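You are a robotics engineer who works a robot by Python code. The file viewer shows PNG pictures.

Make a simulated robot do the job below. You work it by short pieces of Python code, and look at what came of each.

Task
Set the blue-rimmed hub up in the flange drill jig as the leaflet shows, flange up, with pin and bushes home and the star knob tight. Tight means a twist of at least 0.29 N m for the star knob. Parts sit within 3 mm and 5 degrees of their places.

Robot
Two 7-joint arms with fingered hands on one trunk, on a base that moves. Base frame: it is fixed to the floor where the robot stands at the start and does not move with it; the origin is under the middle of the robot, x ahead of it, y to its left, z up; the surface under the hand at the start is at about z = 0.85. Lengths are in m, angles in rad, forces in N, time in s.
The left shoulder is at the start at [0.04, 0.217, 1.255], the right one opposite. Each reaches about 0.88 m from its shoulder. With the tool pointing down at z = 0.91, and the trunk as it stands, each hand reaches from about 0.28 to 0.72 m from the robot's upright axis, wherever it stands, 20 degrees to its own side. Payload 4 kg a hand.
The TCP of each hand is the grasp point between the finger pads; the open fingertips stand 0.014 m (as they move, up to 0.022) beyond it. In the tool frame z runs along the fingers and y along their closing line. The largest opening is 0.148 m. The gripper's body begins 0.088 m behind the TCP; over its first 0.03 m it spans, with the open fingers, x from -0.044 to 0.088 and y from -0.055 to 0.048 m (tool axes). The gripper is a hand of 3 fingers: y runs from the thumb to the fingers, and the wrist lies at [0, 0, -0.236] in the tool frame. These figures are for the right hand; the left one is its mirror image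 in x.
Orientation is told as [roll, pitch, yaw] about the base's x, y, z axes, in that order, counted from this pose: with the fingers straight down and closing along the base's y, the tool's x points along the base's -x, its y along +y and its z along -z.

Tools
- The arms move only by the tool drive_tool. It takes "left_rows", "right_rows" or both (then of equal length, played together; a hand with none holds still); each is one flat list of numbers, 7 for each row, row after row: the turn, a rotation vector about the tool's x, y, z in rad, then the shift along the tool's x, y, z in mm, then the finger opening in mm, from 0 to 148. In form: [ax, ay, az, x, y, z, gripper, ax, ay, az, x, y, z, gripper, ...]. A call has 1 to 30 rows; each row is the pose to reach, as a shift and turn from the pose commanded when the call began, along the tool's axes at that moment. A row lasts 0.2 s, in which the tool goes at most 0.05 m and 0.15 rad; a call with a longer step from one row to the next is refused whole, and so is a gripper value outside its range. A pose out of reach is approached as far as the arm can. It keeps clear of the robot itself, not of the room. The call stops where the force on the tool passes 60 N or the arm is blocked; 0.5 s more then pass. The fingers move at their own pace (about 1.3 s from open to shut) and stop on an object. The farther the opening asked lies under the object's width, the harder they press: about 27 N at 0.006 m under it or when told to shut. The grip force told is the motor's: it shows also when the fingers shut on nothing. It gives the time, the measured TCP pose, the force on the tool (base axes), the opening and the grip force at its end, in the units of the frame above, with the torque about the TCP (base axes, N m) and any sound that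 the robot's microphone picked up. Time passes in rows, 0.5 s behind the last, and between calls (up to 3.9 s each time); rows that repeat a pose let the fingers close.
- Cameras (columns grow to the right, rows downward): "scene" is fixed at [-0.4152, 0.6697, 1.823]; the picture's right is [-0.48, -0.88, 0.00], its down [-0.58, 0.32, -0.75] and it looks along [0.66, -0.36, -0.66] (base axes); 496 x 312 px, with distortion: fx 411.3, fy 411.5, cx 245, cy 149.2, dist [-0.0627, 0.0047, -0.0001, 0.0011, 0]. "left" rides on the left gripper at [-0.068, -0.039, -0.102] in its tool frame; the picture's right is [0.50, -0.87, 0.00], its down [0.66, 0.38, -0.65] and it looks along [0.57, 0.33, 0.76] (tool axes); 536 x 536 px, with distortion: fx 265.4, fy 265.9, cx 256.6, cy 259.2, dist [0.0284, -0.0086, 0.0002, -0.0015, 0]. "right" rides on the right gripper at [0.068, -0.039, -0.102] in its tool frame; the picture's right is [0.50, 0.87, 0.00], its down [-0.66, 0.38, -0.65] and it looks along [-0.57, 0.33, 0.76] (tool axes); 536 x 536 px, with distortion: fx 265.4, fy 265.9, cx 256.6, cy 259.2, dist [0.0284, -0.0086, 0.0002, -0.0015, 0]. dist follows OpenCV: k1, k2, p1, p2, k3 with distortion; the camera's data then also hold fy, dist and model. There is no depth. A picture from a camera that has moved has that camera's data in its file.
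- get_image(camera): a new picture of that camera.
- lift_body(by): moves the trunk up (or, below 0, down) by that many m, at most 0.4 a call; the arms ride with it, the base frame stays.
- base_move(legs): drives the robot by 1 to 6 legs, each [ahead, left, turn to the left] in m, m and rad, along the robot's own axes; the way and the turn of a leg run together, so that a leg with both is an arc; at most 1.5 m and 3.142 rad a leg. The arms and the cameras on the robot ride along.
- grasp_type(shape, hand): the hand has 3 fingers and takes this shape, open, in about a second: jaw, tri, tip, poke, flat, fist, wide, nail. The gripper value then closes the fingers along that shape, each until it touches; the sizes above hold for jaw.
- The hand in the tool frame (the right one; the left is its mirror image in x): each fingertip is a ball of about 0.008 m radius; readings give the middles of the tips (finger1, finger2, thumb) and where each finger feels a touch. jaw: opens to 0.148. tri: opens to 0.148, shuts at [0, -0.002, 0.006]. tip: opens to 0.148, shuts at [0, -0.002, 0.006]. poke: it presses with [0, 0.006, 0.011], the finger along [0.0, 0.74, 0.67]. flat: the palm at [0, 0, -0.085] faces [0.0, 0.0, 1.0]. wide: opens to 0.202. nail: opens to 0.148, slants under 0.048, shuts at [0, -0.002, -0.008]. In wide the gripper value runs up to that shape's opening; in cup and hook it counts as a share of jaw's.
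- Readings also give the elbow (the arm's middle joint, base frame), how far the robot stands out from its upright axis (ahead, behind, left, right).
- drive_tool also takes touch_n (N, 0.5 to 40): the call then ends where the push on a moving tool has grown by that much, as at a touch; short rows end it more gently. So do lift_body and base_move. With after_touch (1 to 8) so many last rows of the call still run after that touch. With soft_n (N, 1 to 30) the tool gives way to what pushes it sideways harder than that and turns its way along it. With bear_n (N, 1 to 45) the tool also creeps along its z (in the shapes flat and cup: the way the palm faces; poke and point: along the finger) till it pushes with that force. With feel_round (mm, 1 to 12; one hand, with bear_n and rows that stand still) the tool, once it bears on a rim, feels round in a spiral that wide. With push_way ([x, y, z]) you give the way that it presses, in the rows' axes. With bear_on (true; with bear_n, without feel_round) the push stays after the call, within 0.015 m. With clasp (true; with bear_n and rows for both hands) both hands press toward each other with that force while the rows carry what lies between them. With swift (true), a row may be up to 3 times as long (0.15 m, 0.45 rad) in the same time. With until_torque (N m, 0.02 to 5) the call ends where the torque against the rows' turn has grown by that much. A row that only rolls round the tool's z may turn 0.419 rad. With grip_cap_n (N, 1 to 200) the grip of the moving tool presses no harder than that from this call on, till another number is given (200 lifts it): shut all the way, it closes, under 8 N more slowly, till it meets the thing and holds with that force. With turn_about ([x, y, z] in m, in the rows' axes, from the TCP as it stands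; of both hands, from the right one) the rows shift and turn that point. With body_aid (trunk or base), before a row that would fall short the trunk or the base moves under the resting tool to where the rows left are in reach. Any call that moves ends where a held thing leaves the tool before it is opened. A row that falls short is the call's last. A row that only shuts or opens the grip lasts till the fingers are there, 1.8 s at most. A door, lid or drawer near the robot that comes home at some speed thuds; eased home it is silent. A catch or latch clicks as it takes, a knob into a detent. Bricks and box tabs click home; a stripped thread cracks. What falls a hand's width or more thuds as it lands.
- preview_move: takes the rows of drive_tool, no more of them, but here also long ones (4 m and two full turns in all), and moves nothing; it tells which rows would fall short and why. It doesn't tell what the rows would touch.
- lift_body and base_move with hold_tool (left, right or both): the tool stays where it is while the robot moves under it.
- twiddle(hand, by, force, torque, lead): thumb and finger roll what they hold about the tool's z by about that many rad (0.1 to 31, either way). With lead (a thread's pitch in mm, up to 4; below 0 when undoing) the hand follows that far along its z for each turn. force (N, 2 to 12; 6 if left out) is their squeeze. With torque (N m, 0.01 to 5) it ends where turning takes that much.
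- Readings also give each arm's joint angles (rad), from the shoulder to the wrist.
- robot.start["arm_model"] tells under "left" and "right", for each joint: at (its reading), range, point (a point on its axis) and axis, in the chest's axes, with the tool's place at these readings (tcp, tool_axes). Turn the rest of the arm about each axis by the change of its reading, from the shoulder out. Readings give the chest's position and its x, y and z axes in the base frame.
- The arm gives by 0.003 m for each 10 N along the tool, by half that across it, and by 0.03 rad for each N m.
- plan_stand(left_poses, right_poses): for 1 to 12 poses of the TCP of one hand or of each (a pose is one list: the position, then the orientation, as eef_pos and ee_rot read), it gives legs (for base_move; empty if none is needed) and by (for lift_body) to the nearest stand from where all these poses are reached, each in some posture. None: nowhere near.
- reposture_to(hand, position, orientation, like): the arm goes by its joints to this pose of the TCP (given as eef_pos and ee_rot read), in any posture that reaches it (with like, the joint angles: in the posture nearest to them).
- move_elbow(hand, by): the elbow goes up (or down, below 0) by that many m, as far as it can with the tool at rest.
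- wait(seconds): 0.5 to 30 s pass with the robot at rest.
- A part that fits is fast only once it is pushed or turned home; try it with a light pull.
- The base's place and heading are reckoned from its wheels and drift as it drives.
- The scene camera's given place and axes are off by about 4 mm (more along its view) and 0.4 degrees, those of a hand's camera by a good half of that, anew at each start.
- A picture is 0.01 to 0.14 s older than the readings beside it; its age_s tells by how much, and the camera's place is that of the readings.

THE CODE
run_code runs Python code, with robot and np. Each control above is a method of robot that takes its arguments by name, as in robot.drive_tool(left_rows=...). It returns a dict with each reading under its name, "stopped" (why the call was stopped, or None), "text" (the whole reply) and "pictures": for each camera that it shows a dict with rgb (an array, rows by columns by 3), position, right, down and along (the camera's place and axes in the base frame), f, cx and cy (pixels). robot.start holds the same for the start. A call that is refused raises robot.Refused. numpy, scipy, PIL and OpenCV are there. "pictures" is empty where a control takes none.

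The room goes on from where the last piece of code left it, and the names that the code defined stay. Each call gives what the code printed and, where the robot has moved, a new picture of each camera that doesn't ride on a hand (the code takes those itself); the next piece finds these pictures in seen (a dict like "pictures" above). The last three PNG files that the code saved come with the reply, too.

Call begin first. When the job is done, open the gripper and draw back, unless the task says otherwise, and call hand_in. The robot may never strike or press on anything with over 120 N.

Request:
begin()

```text
The code runs in /workdir/runs/start0.
time_s: 0.0
left_eef_pos: [0.4989, 0.2936, 1.156]
left_ee_rot: [0.0, 0.001, 0.0]
left_ft_force: [-0.7, 0.2, -0.1]
left_torque: [-0.01, 0.03, -0.02]
left_width: 0.1477
left_gripper_force: 0.0
left_shape: jaw
left_fingertips: [[-0.0708, 0.041, 0.0061], [0.0702, 0.0414, 0.0063], [-0.0005, -0.0818, 0.0062]]
left_joint angles: [1.922, 0.86, -1.651, 1.677, -2.07, 2.147, -1.489]
left_elbow: [0.2855, 0.4712, 1.3439]
right_eef_pos: [0.4378, -0.1086, 1.2209]
right_ee_rot: [0.0, 0.001, 0.0]
right_ft_force: [-0.2, 0.3, -0.7]
right_torque: [0.02, -0.01, -0.03]
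right_width: 0.1482
right_gripper_force: 0.0
right_shape: jaw
right_fingertips: [[0.0711, 0.0413, 0.0053], [-0.0708, 0.0415, 0.0062], [-0.0001, -0.081, 0.0056]]
right_joint angles: [1.962, 0.503, -1.445, 1.787, -1.967, 2.246, 2.117]
right_elbow: [0.3478, -0.3642, 1.3873]
trunk travel left (down, up): [-0.425, 0.081]
robot x, y, heading: [-0.0036, -0.0015, 0.0]
stands out: [0.593, 0.276, 0.545, 0.43]
chest position: [0.0053, 0.0015, 1.2549]
chest axes: [[1.0, 0.0, -0.0046], [0.0, 1.0, -0.0008], [0.0046, 0.0008, 1.0]]
at 0 s; pictures: scene
```

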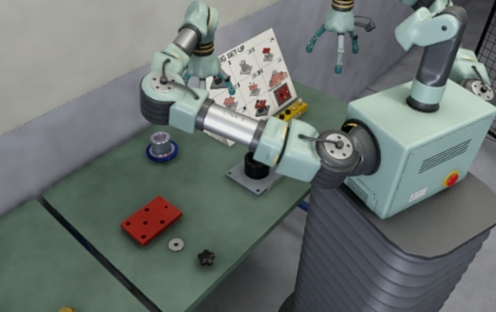

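```python
from PIL import Image
import cv2
print(robot.start.keys())
print(robot.start['arm_model'])
def save(p,name,s=2):
    im=Image.fromarray(p['rgb'].astype(np.uint8))
    im=im.resize((int(im.width*s),int(im.height*s)),Image.LANCZOS); im.save(name)
P={}
for c in ['scene','left','right']:
    r=robot.get_image(camera=c)
    P[c]=r['pictures'][c]
    print({k:v for k,v in P[c].items() if k!='rgb'})
    save(P[c],c+'.png',3 if c=='scene' else 2)
print(r['text'])
```

```text
dict_keys(['stopped', 'text', 'time_s', 'left_eef_pos', 'left_ee_rot', 'left_ft_force', 'left_torque', 'left_width', 'left_gripper_force', 'left_shape', 'left_fingertips', 'left_joint angles', 'left_elbow', 'right_eef_pos', 'right_ee_rot', 'right_ft_force', 'right_torque', 'right_width', 'right_gripper_force', 'right_shape', 'right_fingertips', 'right_joint angles', 'right_elbow', 'trunk travel left (down, up)', 'robot x, y, heading', 'stands out', 'chest position', 'chest axes', 'pictures', 'arm_model'])
{'left': {'at': [1.92213, 0.8608, -1.65056, 1.67639, -2.06944, 2.14675, -1.48859], 'range': [[-1.15192, 2.96706], [-0.40143, 2.56563], [-2.56563, 2.56563], [0.03491, 2.51327], [-2.86234, 2.86234], [-2.86234, 2.86234], [-3.00197, 3.00197]], 'point': [[0.0343, 0.1455, 0.0011], [0.0343, 0.2156, 0.0011], [0.1012, 0.2987, 0.0261], [0.2796, 0.473, 0.09], [0.3595, 0.429, 0.1119], [0.4857, 0.2918, 0.1427], [0.4861, 0.2919, 0.0877]], 'axis': [[0.0, -1.0, -0.0008], [-0.3484, -0.0007, 0.9373], [-0.6111, -0.7581, -0.2277], [0.2907, 0.0526, -0.9554], [-0.6677, 0.7263, -0.1632], [0.0668, 0.8627, 0.5013], [-0.0082, -0.0007, 1.0]], 'slides': [False, False, False, False, False, False, False], 'tcp': [0.4876, 0.292, -0.093], 'tool_axes': [[-1.0, -0.0003, -0.0082], [-0.0003, 1.0, 0.0007], [0.0082, 0.0007, -1.0]]},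 'right': {'at': [1.96192, 0.50248, -1.44426, 1.78704, -1.96716, 2.24624, 2.11778], 'range': [[-1.15192, 2.96706], [-0.40143, 2.56563], [-2.56563, 2.56563], [0.03491, 2.51327], [-2.86234, 2.86234], [-2.86234, 2.86234], [-3.00197, 3.00197]], 'point': [[0.0343, -0.1474, 0.0009], [0.0343, -0.2175, 0.0008], [0.1229, -0.2703, 0.0378], [0.3414, -0.3674, 0.1331], [0.3863, -0.2912, 0.1647], [0.4259, -0.1114, 0.2066], [0.4263, -0.1113, 0.1516]], 'axis': [[0.0, -1.0, -0.0008], [0.3855, 0.0007, -0.9227], [0.8087, -0.4818, 0.3375], [-0.4385, -0.1112, 0.8918], [0.2095, 0.9523, 0.2218], [-0.4467, 0.7404, -0.5022], [0.0072, 0.0017, -1.0]], 'slides': [False, False, False, False, False, False, False], 'tcp': [0.4276, -0.111, -0.0291], 'tool_axes': [[-1.0, 0.0001, -0.0073], [0.0, 1.0, 0.0017], [0.0072, 0.0017, -1.0]]}}
{'position': array([-0.4152,  0.6697,  1.823 ]), 'right': array([-0.4829, -0.8757,  0.    ]), 'down': array([-0.5785,  0.319 , -0.7507]), 'along': array([ 0.6574, -0.3625, -0.6606]), 'f': 411.3, 'cx': 245.0, 'cy': 149.2, 'fy': 411.5, 'dist': array([-0.0627,  0.0047, -0.0001,  0.0011,  0.    ]), 'model': 'radial', 'age_s': 0.083}
{'position': array([0.5667, 0.2547, 1.2561]), 'right': array([-0.5005, -0.8658,  0.0012]), 'down': array([-0.6543,  0.3791,  0.6543]), 'along': array([-0.567 ,  0.3266, -0.7562]), 'f': 265.4, 'cx': 256.6, 'cy': 259.2, 'fy': 265.9, 'dist': array([ 0.0284, -0.0086,  0.0002, -0.0015,  0.    ]), 'model': 'radial', 'age_s': 0.029}
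{'position': array([ 0.3715, -0.149 ,  1.3224]), 'right': array([-0.5006,  0.8658,  0.0032]), 'down': array([0.6572, 0.3776, 0.6522]), 'along': array([ 0.5634,  0.3286, -0.758 ]), 'f': 265.4, 'cx': 256.6, 'cy': 259.2, 'fy': 265.9, 'dist': array([ 0.0284, -0.0086,  0.0002, -0.0015,  0.    ]), 'model': 'radial', 'age_s': 0.027}
taken
at 0 s; pictures: scene.png, left.png, right.png
```

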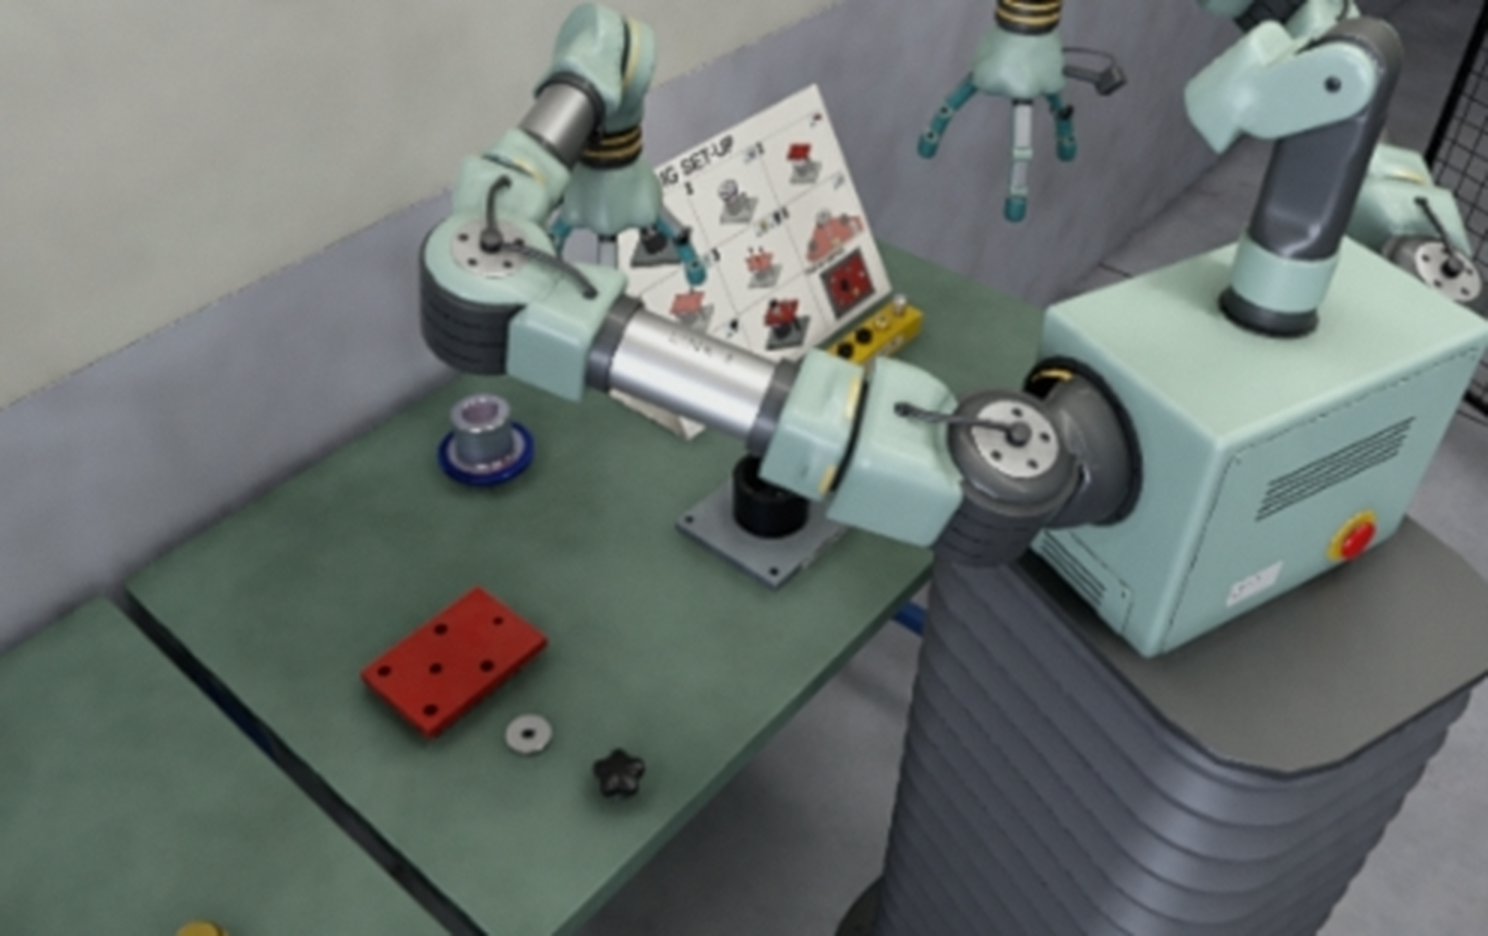

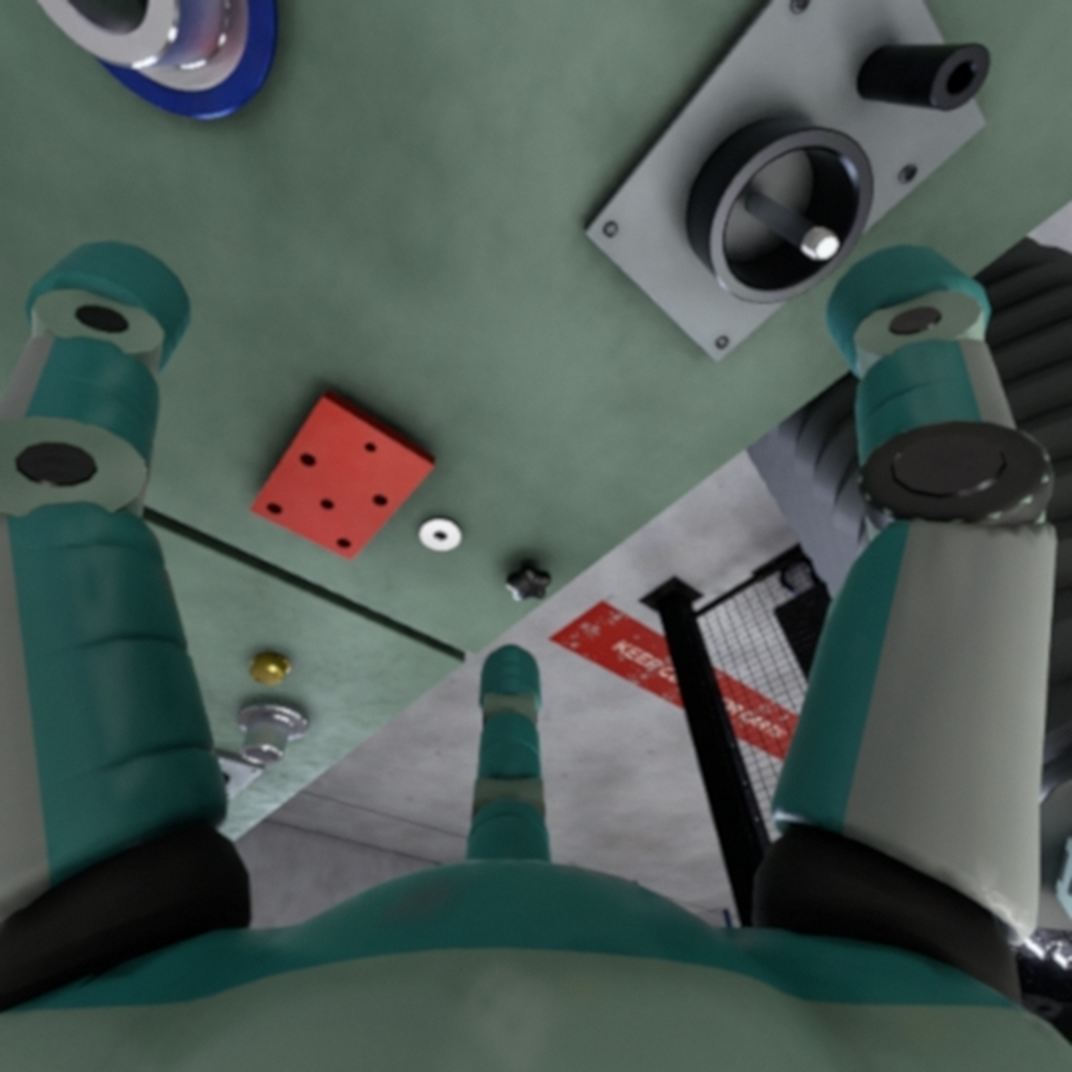

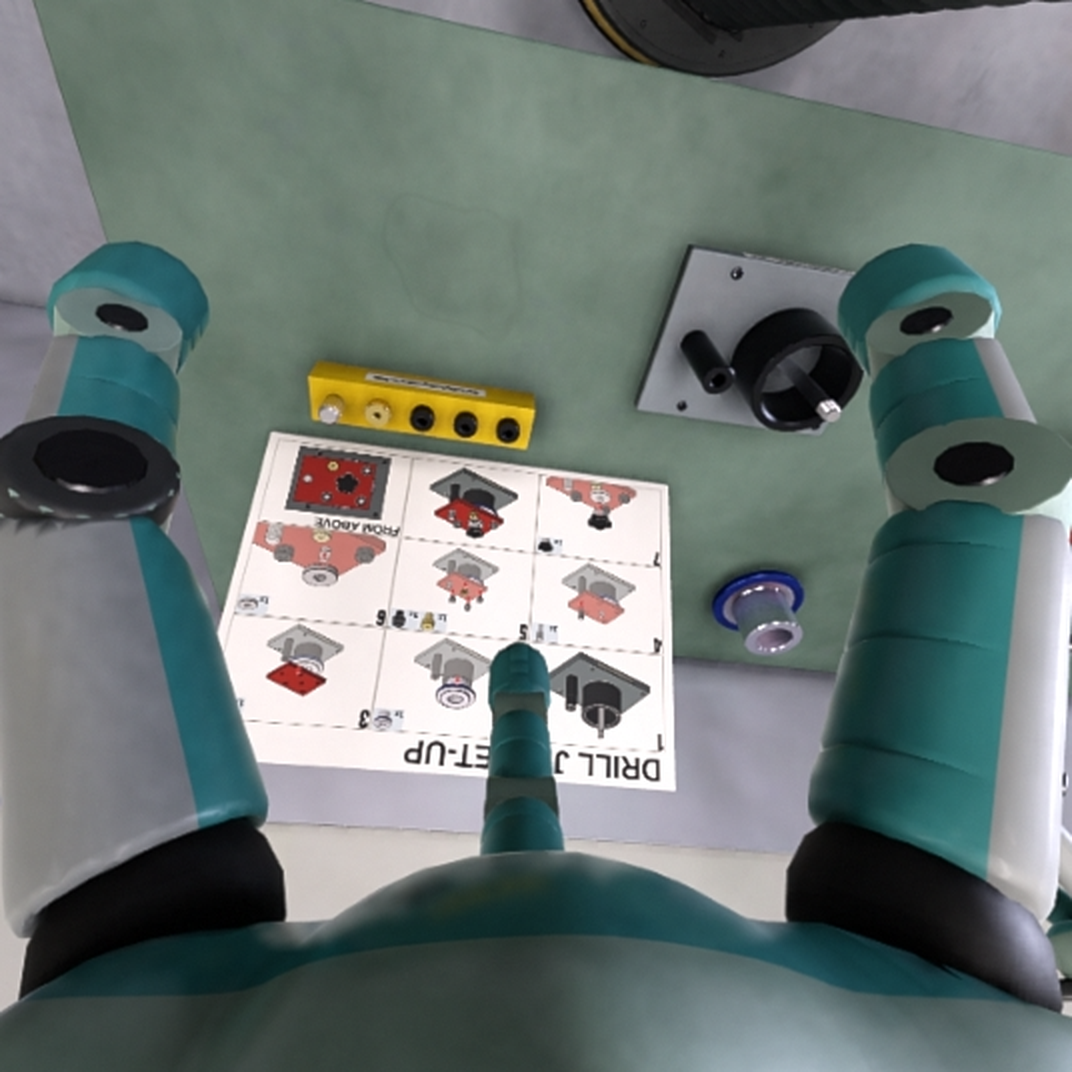

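```python
from scipy.spatial.transform import Rotation as Rot
np.set_printoptions(precision=4,suppress=True,linewidth=150)
R0=np.diag([-1.,1,-1])
def rpy2R(r): return Rot.from_euler('xyz',r).as_matrix()@R0
def R2rpy(R): return Rot.from_matrix(R@R0).as_euler('xyz')
def K(p): return np.array([[p['f'],0,p['cx']],[0,p.get('fy',p['f']),p['cy']],[0,0,1]])
def Rc(p):
    M=np.array([p['right'],p['down'],p['along']]).T
    u,s,vt=np.linalg.svd(M); return u@vt
def ray(p,u,v):
    x=cv2.undistortPoints(np.array([[[u,v]]],float),K(p),np.array(p['dist'],float))[0,0]
    d=Rc(p)@np.array([x[0],x[1],1.]); return np.array(p['position']),d/np.linalg.norm(d)
def onz(p,u,v,z):
    o,d=ray(p,u,v); return o+d*(z-o[2])/d[2]
def proj(p,X):
    X=np.atleast_2d(np.array(X,float)); Y=(X-p['position'])@Rc(p)
    uv,_=cv2.projectPoints(Y,np.zeros(3),np.zeros(3),K(p),np.array(p['dist'],float)); return uv[:,0]
def tri(obs):
    A=np.zeros((3,3));b=np.zeros(3);rs=[]
    for p,u,v in obs:
        o,d=ray(p,u,v);M=np.eye(3)-np.outer(d,d);A+=M;b+=M@o;rs.append((o,M))
    X=np.linalg.solve(A,b); return X,[round(float(np.linalg.norm(M@(X-o))),4) for o,M in rs]
S,L,Rr=P['scene'],P['left'],P['right']
print('stud top',tri([(L,820/2,243/2),(Rr,828/2,410/2)]))
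print('post top',tri([(L,962/2,76/2),(Rr,716/2,379/2)]))
print('hub top',tri([(S,481/3,412/3),(Rr,774/2,637/2)]))
print('washer',tri([(S,528/3,734/3),(L,440/2,535/2)]))
print('knob',tri([(S,619/3,770/3),(L,528/2,581/2)]))
print('plate c',tri([(S,436/3,668/3),(L,327/2,504/2)]))
for n,(u,v) in dict(pin=(330,410),gold=(378,412),b1=(421,418),b2=(465,424),b3=(508,430)).items(): print(n,onz(Rr,u/2,v/2,0.89))
for n,(u,v) in dict(l1=(272,432),l2=(668,486),e1=(365,0),e2=(1070,155)).items(): print(n,onz(Rr,u/2,v/2,0.85))
print(tri([(S,815/3,85/3),(Rr,200/2,750/2)]))
for n,(u,v) in dict(a=(125,585),b=(555,930),c=(930,585)).items(): print(n,onz(S,u/3,v/3,0.85))
im=Image.fromarray(Rr['rgb']).crop((100,200,350,410)).rotate(180).resize((1250,1050),Image.LANCZOS); im.save('a.png')
```

```text
stud top (array([0.427 , 0.1579, 0.9641]), [0.0009, 0.0009])
post top (array([0.4555, 0.0822, 0.9388]), [0.0008, 0.0008])
hub top (array([0.677 , 0.4002, 0.9206]), [0.0005, 0.0005])
washer (array([0.284 , 0.506 , 0.8542]), [0.0014, 0.0014])
knob (array([0.1953, 0.4517, 0.8724]), [0.0009, 0.0009])
plate c (array([0.3831, 0.5598, 0.8758]), [0.0012, 0.0012])
pin [ 0.6635 -0.1708  0.89  ]
gold [ 0.6436 -0.1326  0.89  ]
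b1 [ 0.6297 -0.0963  0.89  ]
b2 [ 0.6151 -0.0584  0.89  ]
b3 [ 0.6006 -0.0205  0.89  ]
l1 [ 0.7447 -0.2159  0.85  ]
l2 [0.5954 0.1817 0.85  ]
e1 [ 0.3959 -0.2406  0.85  ]
e2 [0.2157 0.2346 0.85  ]
(array([ 0.8632, -0.1546,  1.1167]), [0.0019, 0.0019])
a [0.6743 0.8191 0.85  ]
b [0.093  0.5609 0.85  ]
c [0.2599 0.0611 0.85  ]
at 0 s; pictures: a.png
```

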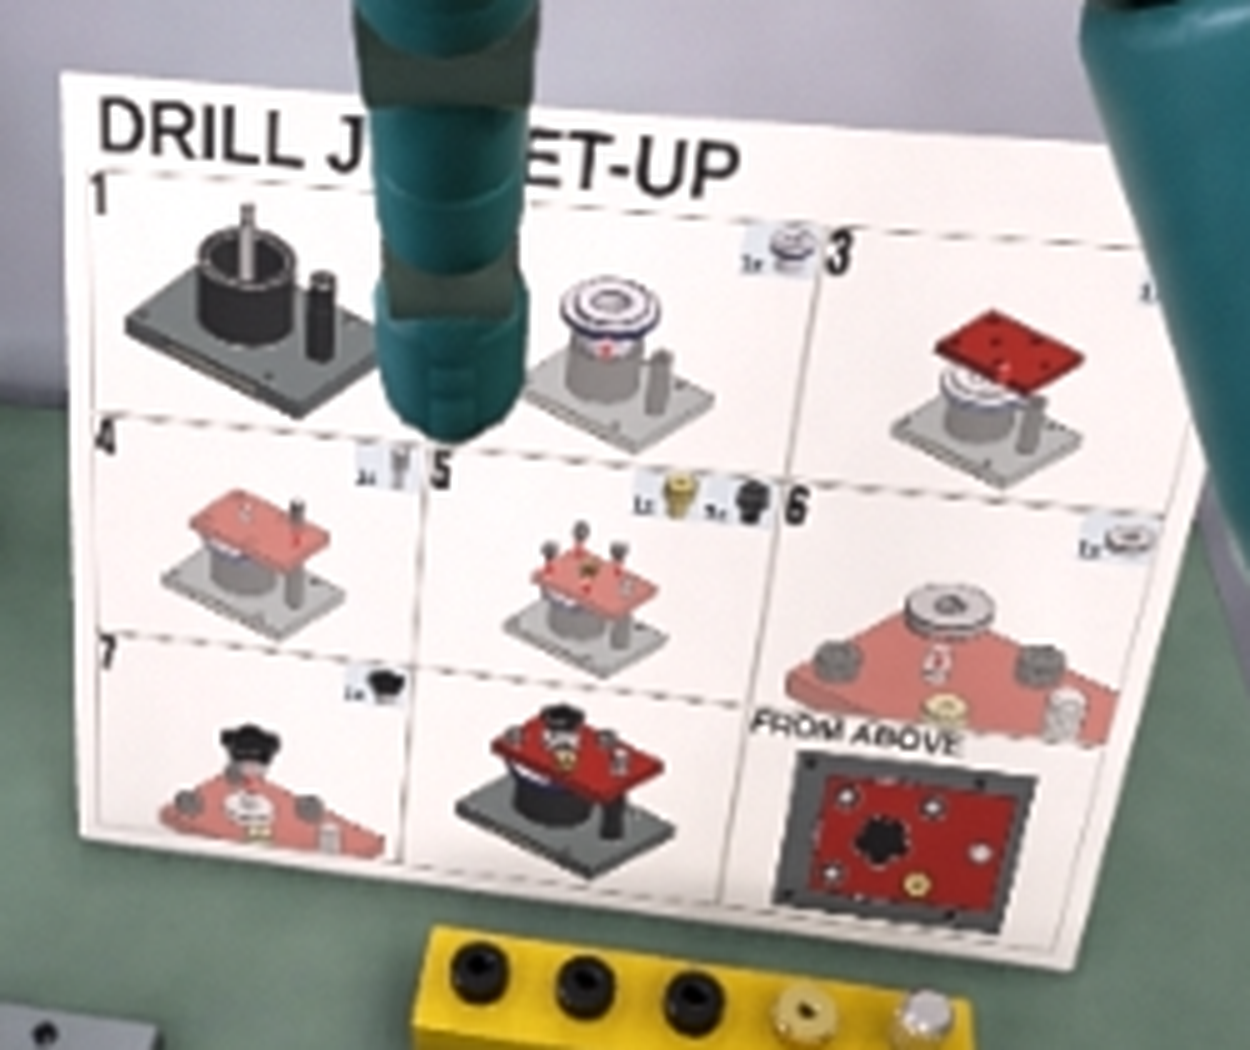

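```python
ST=dict(robot.start)
GR={'left':148.,'right':148.}
def upd(r):
    for k,v in r.items():
        if k not in('pictures',): ST[k]=v
    return r
def pose(h): return np.array(ST[h+'_eef_pos'],float),rpy2R(ST[h+'_ee_rot'])
def brief(h,r=None):
    print(h,'t',ST['time_s'],'pos',np.array(ST[h+'_eef_pos']),'rot',np.array(ST[h+'_ee_rot']),'F',ST[h+'_ft_force'],'T',ST[h+'_torque'],'w',ST[h+'_width'],'gf',ST[h+'_gripper_force'],'stop:',ST['stopped'])
def mkrows(h,wps,step=0.04,astep=0.12,hold=0,smooth=True):
    p0,Ra=pose(h); rows=[]; pp,Rp,gp=p0,Ra,GR[h]
    for wp in wps:
        p,R,g=wp
        p=pp if p is None else np.array(p,float); R=Rp if R is None else R; g=gp if g is None else g
        rv=Rot.from_matrix(Rp.T@R).as_rotvec()
        n=max(1,int(np.ceil(max(np.linalg.norm(p-pp)/step,np.linalg.norm(rv)/astep)-1e-6)))
        for i in range(1,n+1):
            s=i/n
            Ri=Rp@Rot.from_rotvec(rv*s).as_matrix(); pi=pp+(p-pp)*s
            rows.append(list(Rot.from_matrix(Ra.T@Ri).as_rotvec())+list(Ra.T@(pi-p0)*1000)+[g])
        pp,Rp,gp=p,R,g
    rows+= [rows[-1]]*hold
    return rows,gp
def flat(rows): return [float(x) for r in rows for x in r]
def path(h,wps,step=0.04,astep=0.12,hold=0,quiet=False,full=False,**kw):
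    rows,g=mkrows(h,wps,step,astep,hold)
    assert len(rows)<=30,len(rows)
    r=upd(robot.drive_tool(**{h+'_rows':flat(rows)},**kw)); GR[h]=g
    if full: print(r['text'])
    elif not quiet: brief(h)
    return r
def move(h,p=None,R=None,g=None,**kw): return path(h,[(p,R,g)],**kw)
def prev(h,wps):
    rows,g=mkrows(h,wps,0.1,0.3)
    r=robot.preview_move(**{h+'_rows':flat(rows)}); print(r['text']); return r
def pic(c,name=None,s=2):
    r=robot.get_image(camera=c); p=r['pictures'][c]
    if name: save(p,name,s)
    return p
def crop(p,box,name,s=4,rot=0,gam=1.0):
    a=p['rgb'].astype(float)/255
    im=Image.fromarray((a**gam*255).astype(np.uint8)).crop(box)
    im=im.resize((int(im.width*s),int(im.height*s)),Image.BICUBIC)
    if rot: im=im.rotate(rot,expand=True)
    im.save(name)
def Rz(a): return Rot.from_euler('z',a,degrees=True).as_matrix()
def Rax(ax,a): 
    ax=np.array(ax,float); return Rot.from_rotvec(ax/np.linalg.norm(ax)*np.radians(a)).as_matrix()
CAM={'right':np.array([0.068,-0.039,-0.102]),'left':np.array([-0.068,-0.039,-0.102])}
th=np.radians(21); U=np.array([np.cos(th),np.sin(th),0]); V=np.array([-np.sin(th),np.cos(th),0]); Z=np.array([0,0,1.])
R=Rax(V,-32)@Rz(-9)@R0
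c=np.array([0.729,0.013,0.983])+0.28*np.array([-0.836,-0.32,0.446])
p=c-R@CAM['right']; print(c,p)
prev('right',[(p,R,None)])
```

```text
[ 0.4949 -0.0766  1.1079] [ 0.6075 -0.0336  1.0629]
every row is in reach
right fingertips at the last pose, as now bent (base frame): [[0.552, 0.02, 1.037], [0.675, -0.009, 1.102], [0.603, -0.113, 1.037]]
at 0 s; pictures: scene
```

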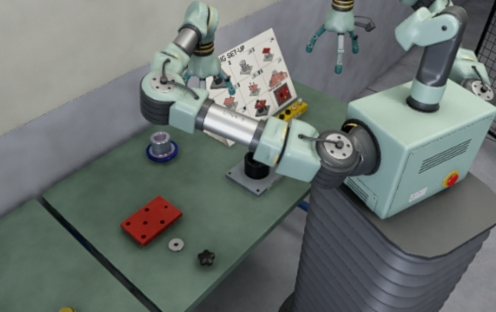

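```python
move('right',p,R,step=0.025,astep=0.08,hold=1)
A1=pic('right')
crop(A1,(0,0,536,536),'a.png',2.5,180)
```

```text
right t 3.4 pos [ 0.6077 -0.036   1.0633] rot [ 0.302 -0.478 -0.227] F [0.4, 0.9, -0.1] T [0.03, -0.03, -0.02] w 0.1482 gf 0.1 stop: None
at 3 s; pictures: scene, a.png
```

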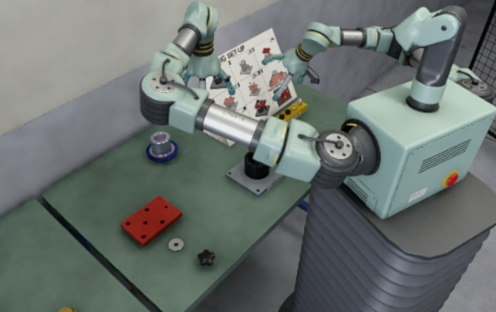

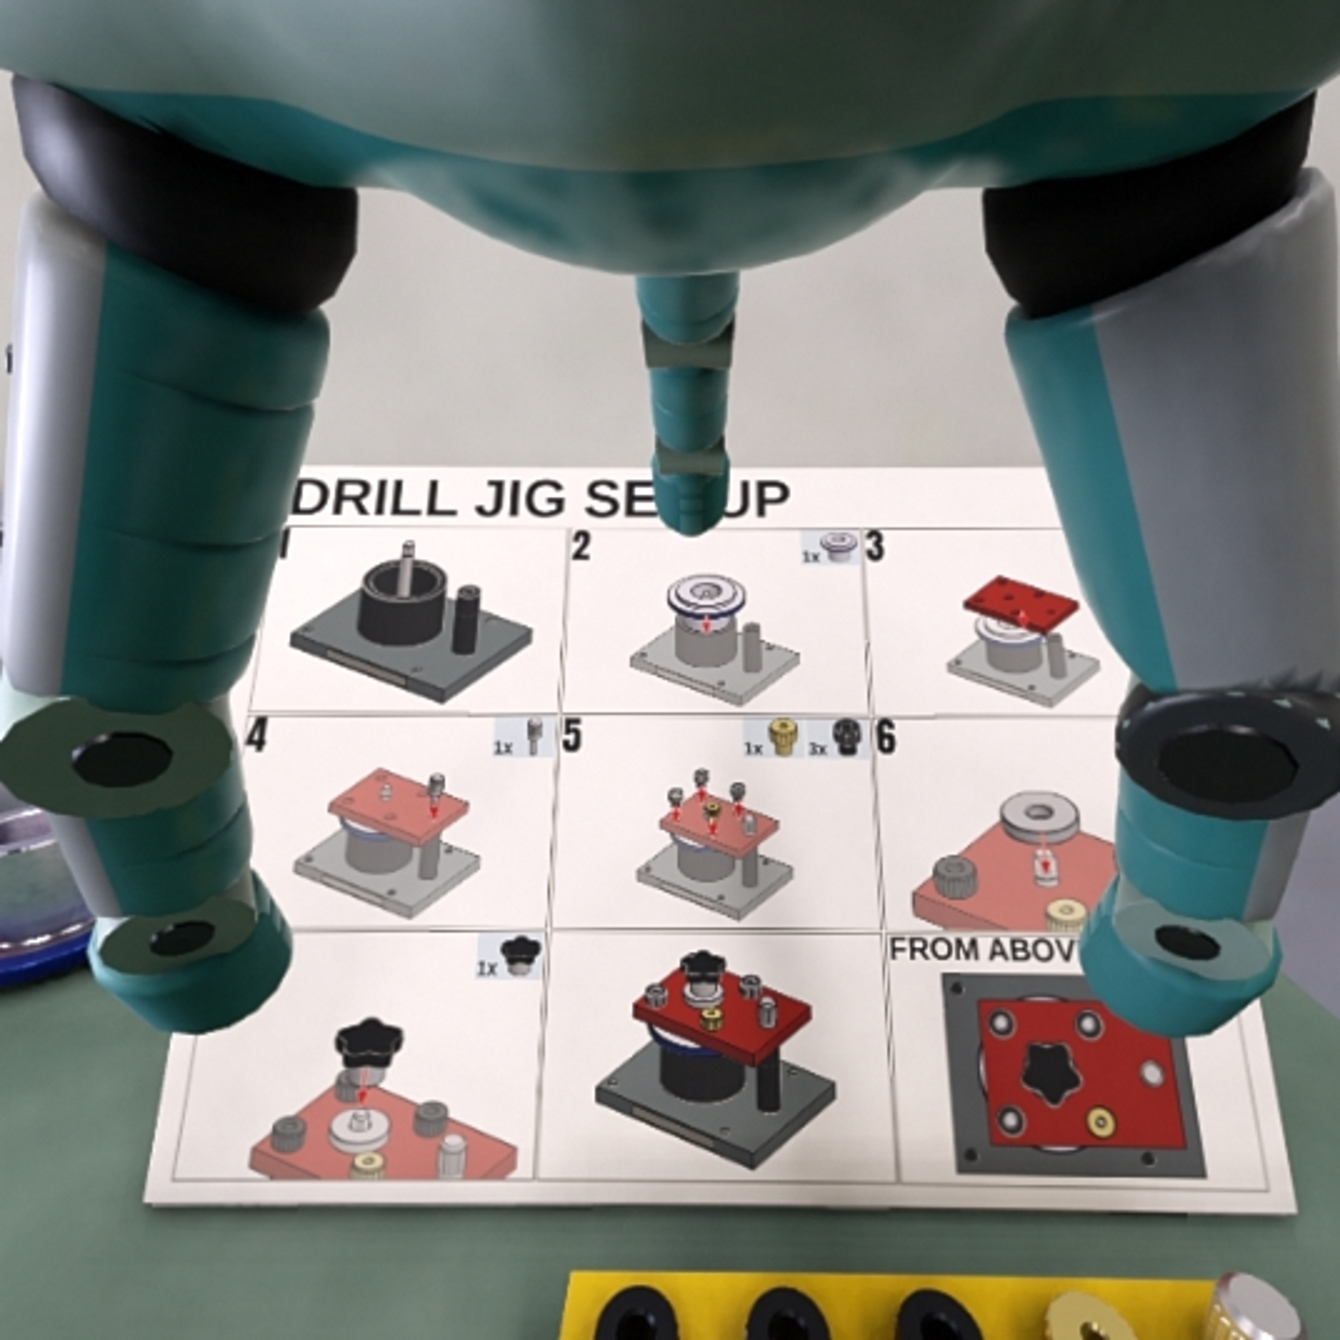

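```python
crop(A1,(180,40,440,330),'b.png',5,180)
move('right',p-0.10*V+0.02*U+0.01*Z,R,step=0.025,astep=0.08,hold=1)
A2=pic('right')
crop(A2,(130,30,400,340),'a.png',4.5,180)
```

```text
right t 5.2 pos [ 0.6607 -0.1199  1.0736] rot [ 0.304 -0.475 -0.236] F [-0.7, -0.2, -0.9] T [-0.03, -0.04, 0.01] w 0.1482 gf 0.1 stop: None
at 5 s; pictures: scene, b.png, a.png
```

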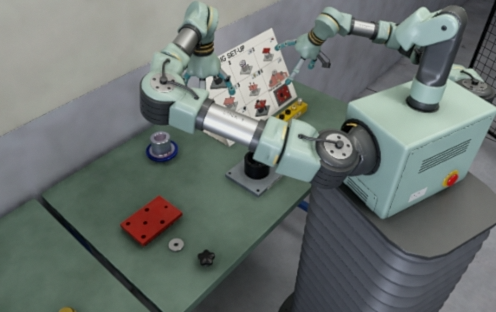

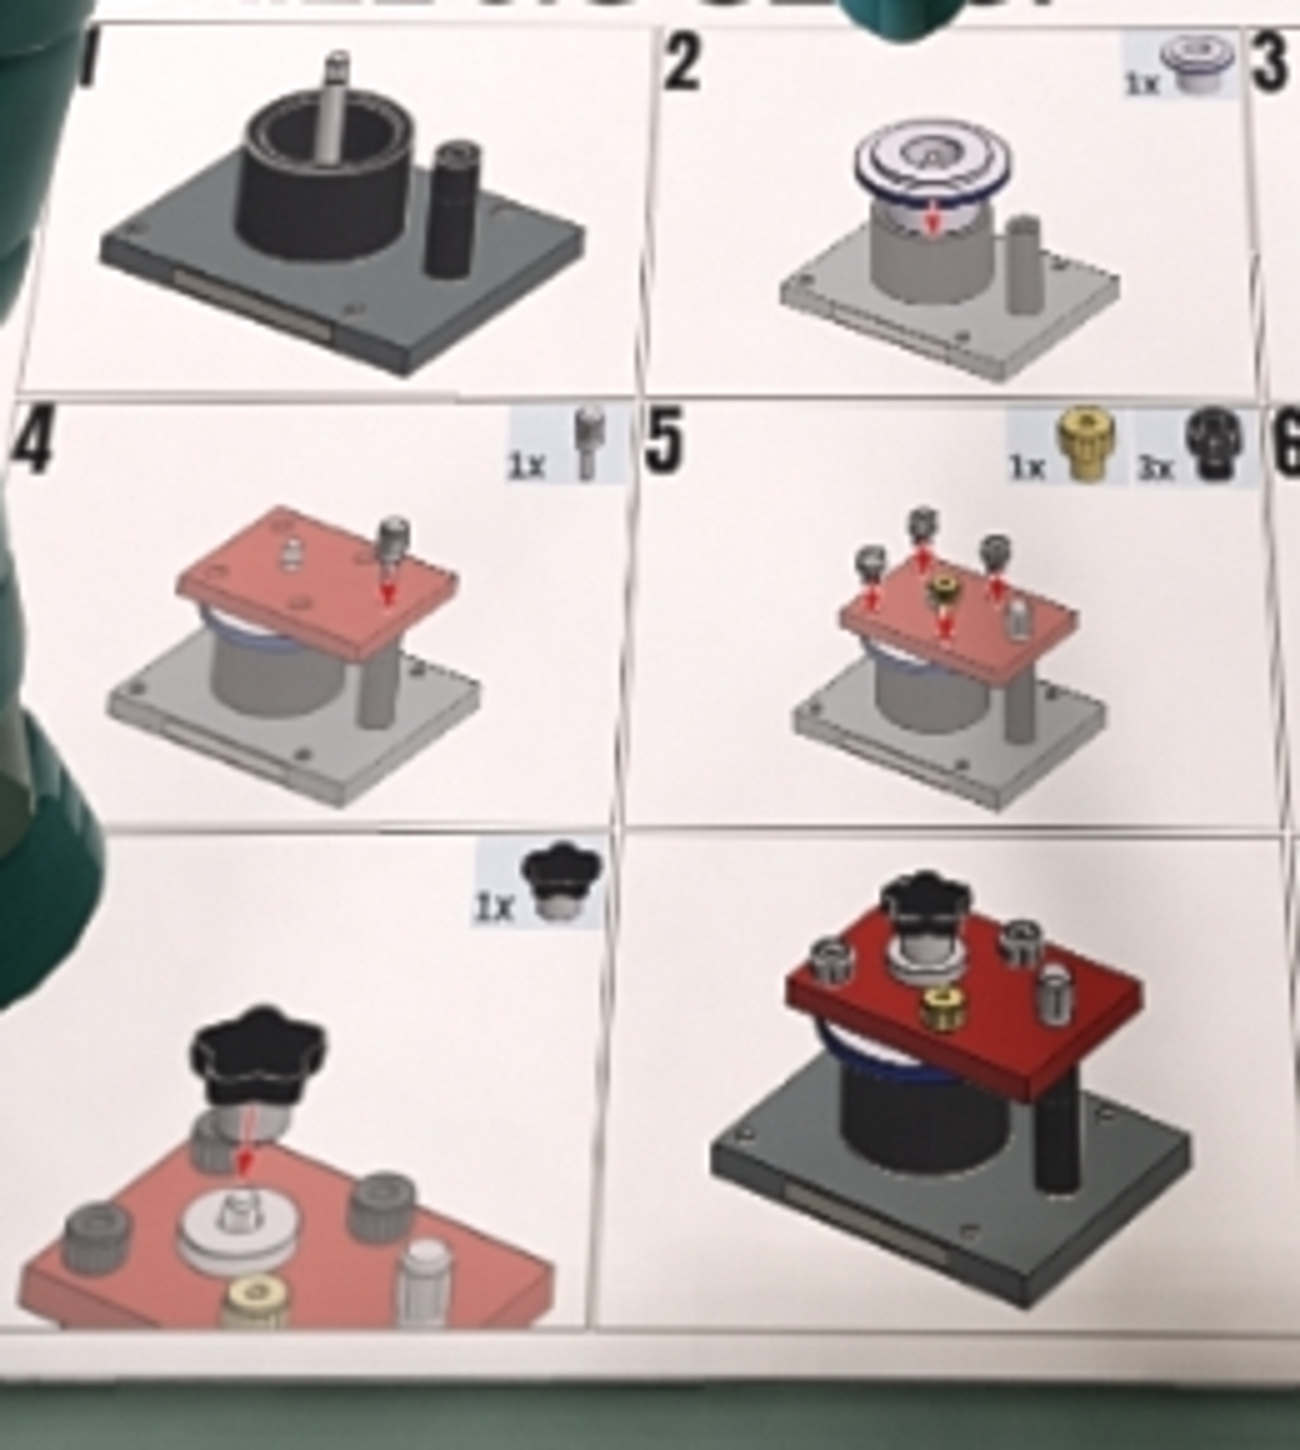

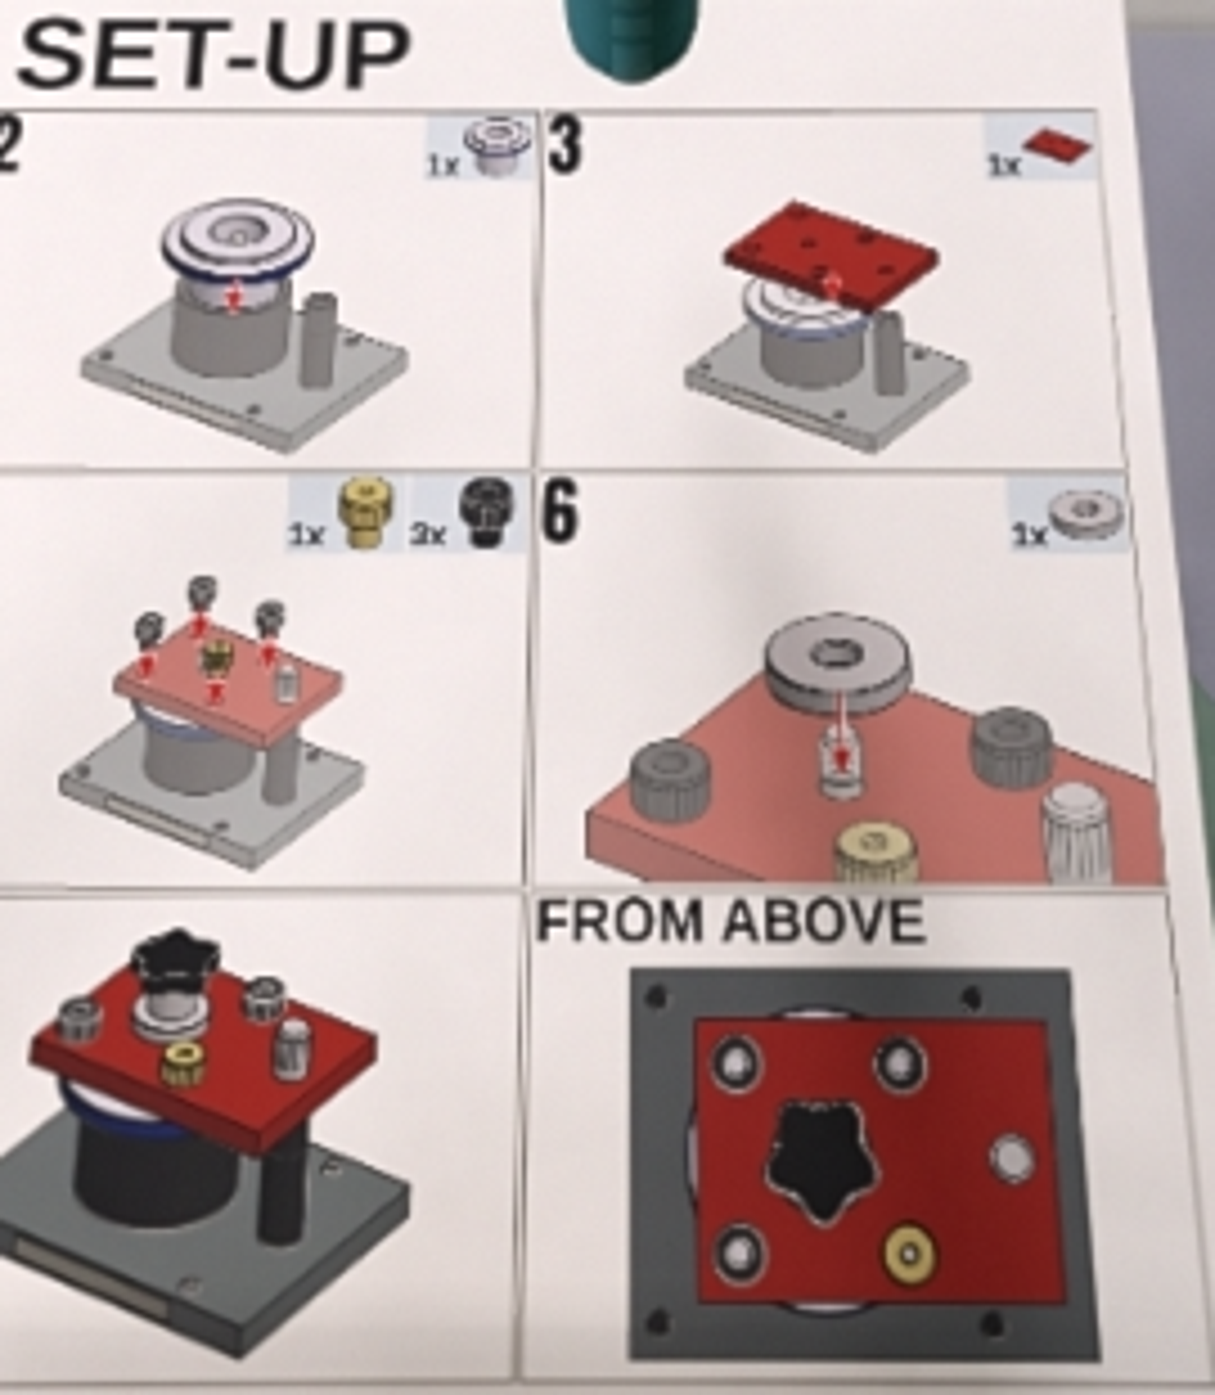

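```python
move('right',[0.52,-0.16,1.09],Rz(0)@R0,step=0.03,astep=0.09,hold=1)
B1=pic('right','a.png')
for y in [0,-45,-90,45,90]:
    print(y); prev('left',[([0.677,0.40,1.0],Rz(y)@R0,None),([0.677,0.40,0.90],None,None)])
r=robot.plan_stand(left_poses=[[0.677,0.40,0.90,0,0,0],[0.677,0.40,1.0,0,0,0],[0.383,0.56,0.87,0,0,0],[0.427,0.158,1.0,0,0,0],[0.195,0.452,0.87,0,0,0]],right_poses=[[0.6635,-0.171,0.89,0,0,0],[0.427,0.158,1.0,0,0,0]])
print(r['text'])
```

```text
right t 7.8 pos [ 0.52   -0.1596  1.0898] rot [0.001 0.    0.   ] F [-0.3, -0.8, 0.0] T [-0.02, 0.0, -0.01] w 0.1482 gf 0.1 stop: None
0
left hand would fall short: row 3, 4 (row 3: the arm is stretched; short by 0.02 m and 0.0 rad; no clear posture reaches the last pose from here; it does with the base 0.1 m ahead and 0.0 to the left; it does with the tool turned by [0.367, -0.367, 0.0] rad about the base axes; with body_aid the robot looks for a place from which the rows are in reach)
left fingertips at the last pose, as now bent (base frame): [[0.746, 0.441, 0.895], [0.604, 0.441, 0.895], [0.675, 0.318, 0.895]]
-45
left hand would fall short: row 3, 4 (row 3: joint 7 at its end (1 is at the shoulder); short by 0.021 m and 0.07 rad; no clear posture reaches the last pose from here; it does with the base 0.1 m ahead and 0.0 to the left; it does with the tool turned by [0.367, -0.367, 0.0] rad about the base axes; with body_aid the robot looks for a place from which the rows are in reach)
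left fingertips at the last pose, as now bent (base frame): [[0.754, 0.379, 0.895], [0.654, 0.479, 0.895], [0.617, 0.342, 0.895]]
-90
left hand would fall short: row 5, 6, 7 (row 5: joint 7 at its end (1 is at the shoulder); short by 0.027 m and 0.175 rad; no clear posture reaches the last pose from here; it does with the base 0.1 m ahead and 0.0 to the left; it does with the tool turned by [0.367, -0.367, 0.0] rad about the base axes; with body_aid the robot looks for a place from which the rows are in reach)
left fingertips at the last pose, as now bent (base frame): [[0.716, 0.329, 0.895], [0.716, 0.471, 0.895], [0.593, 0.4, 0.895]]
45
left hand would fall short: row 3, 4 (row 3: the arm is stretched; short by 0.021 m and 0.07 rad; no clear posture reaches the last pose from here; it does with the base 0.1 m ahead and 0.0 to the left; it does with the tool turned by [0.367, -0.367, 0.0] rad about the base axes; with body_aid the robot looks for a place from which the rows are in reach)
left fingertips at the last pose, as now bent (base frame): [[0.696, 0.479, 0.895], [0.596, 0.379, 0.895], [0.733, 0.342, 0.895]]
90
left hand would fall short: row 6, 7 (row 6: the arm is stretched; short by 0.019 m and 0.105 rad; no clear posture reaches the last pose from here; it does with the base 0.1 m ahead and 0.0 to the left; it does with the tool turned by [0.0, -0.524, 0.0] rad about the base axes; with body_aid the robot looks for a place from which the rows are in reach)
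left fingertips at the last pose, as now bent (base frame): [[0.634, 0.471, 0.895], [0.634, 0.329, 0.895], [0.757, 0.4, 0.895]]
legs: None
by: None
at 8 s; pictures: scene, a.png
```

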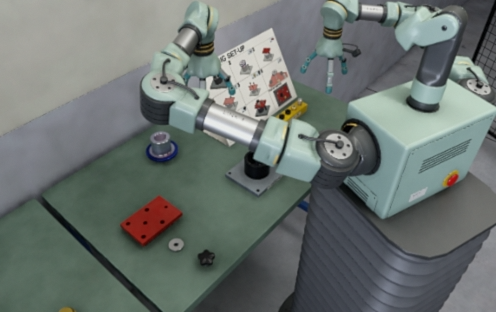

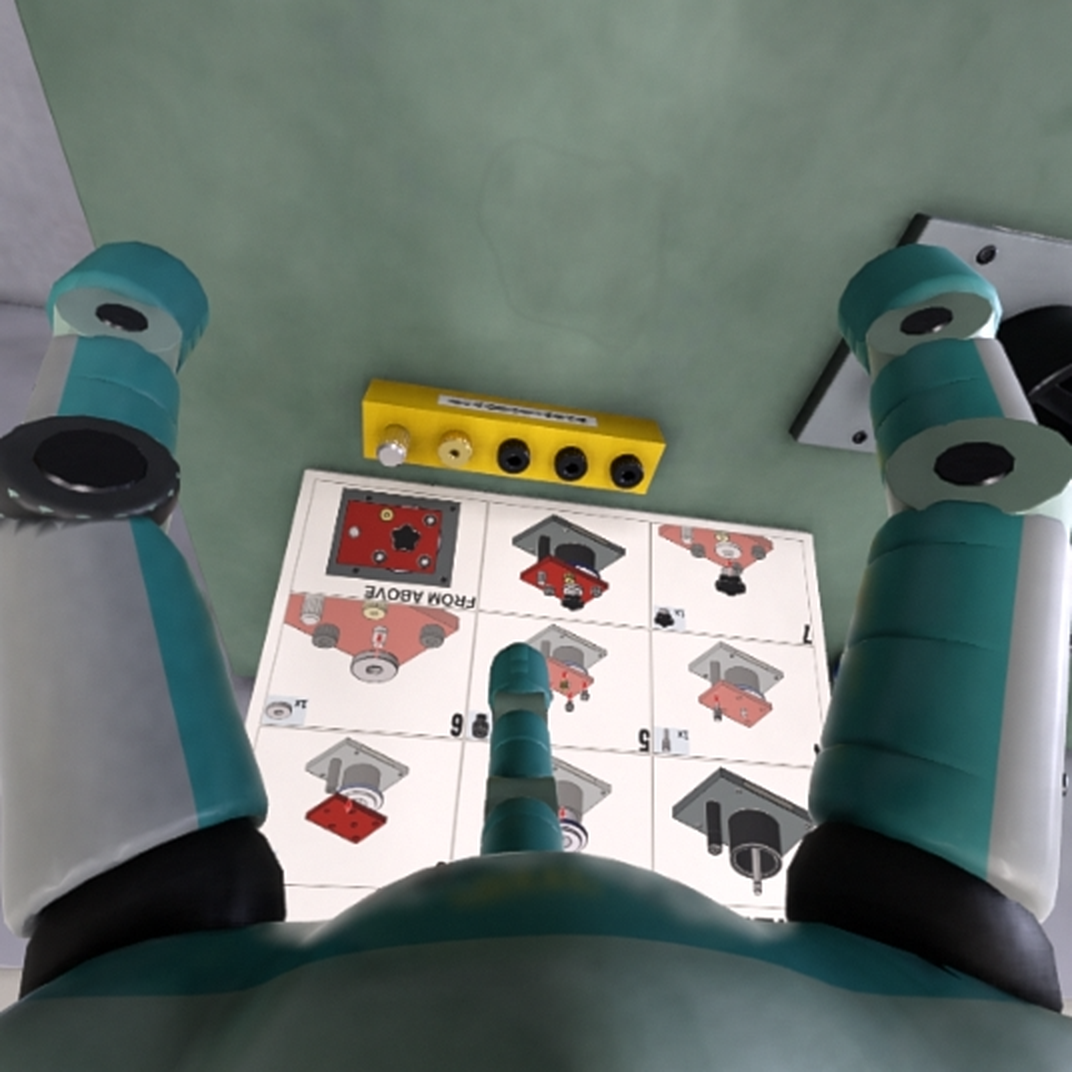

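```python
move('left',[0.42,0.26,1.10],Rz(60)@R0,step=0.03,astep=0.1,hold=1)
L1=pic('left','a.png')
print(ST['left_joint angles'],ST['stands out'])
move('left',[0.25,0.42,1.08],Rz(110)@R0,step=0.03,astep=0.1,hold=1)
L2=pic('left','b.png')
print(ST['left_joint angles'],ST['stands out'])
```

```text
left t 11.1 pos [0.4178 0.2596 1.1009] rot [-0.001 -0.001  1.05 ] F [0.4, -0.3, -0.2] T [-0.03, -0.01, 0.03] w 0.1477 gf 0.0 stop: None
[1.676, 0.949, -1.414, 2.086, -2.162, 2.175, -0.129] [0.603, 0.276, 0.565, 0.456]
left t 13.6 pos [0.252  0.4207 1.0806] rot [ 0.    -0.004  1.913] F [-0.3, -0.5, -0.5] T [-0.01, 0.02, -0.02] w 0.1477 gf 0.1 stop: None
[1.573, 1.686, -1.302, 2.416, -2.136, 2.178, 0.328] [0.604, 0.276, 0.653, 0.455]
at 14 s; pictures: scene, a.png, b.png
```

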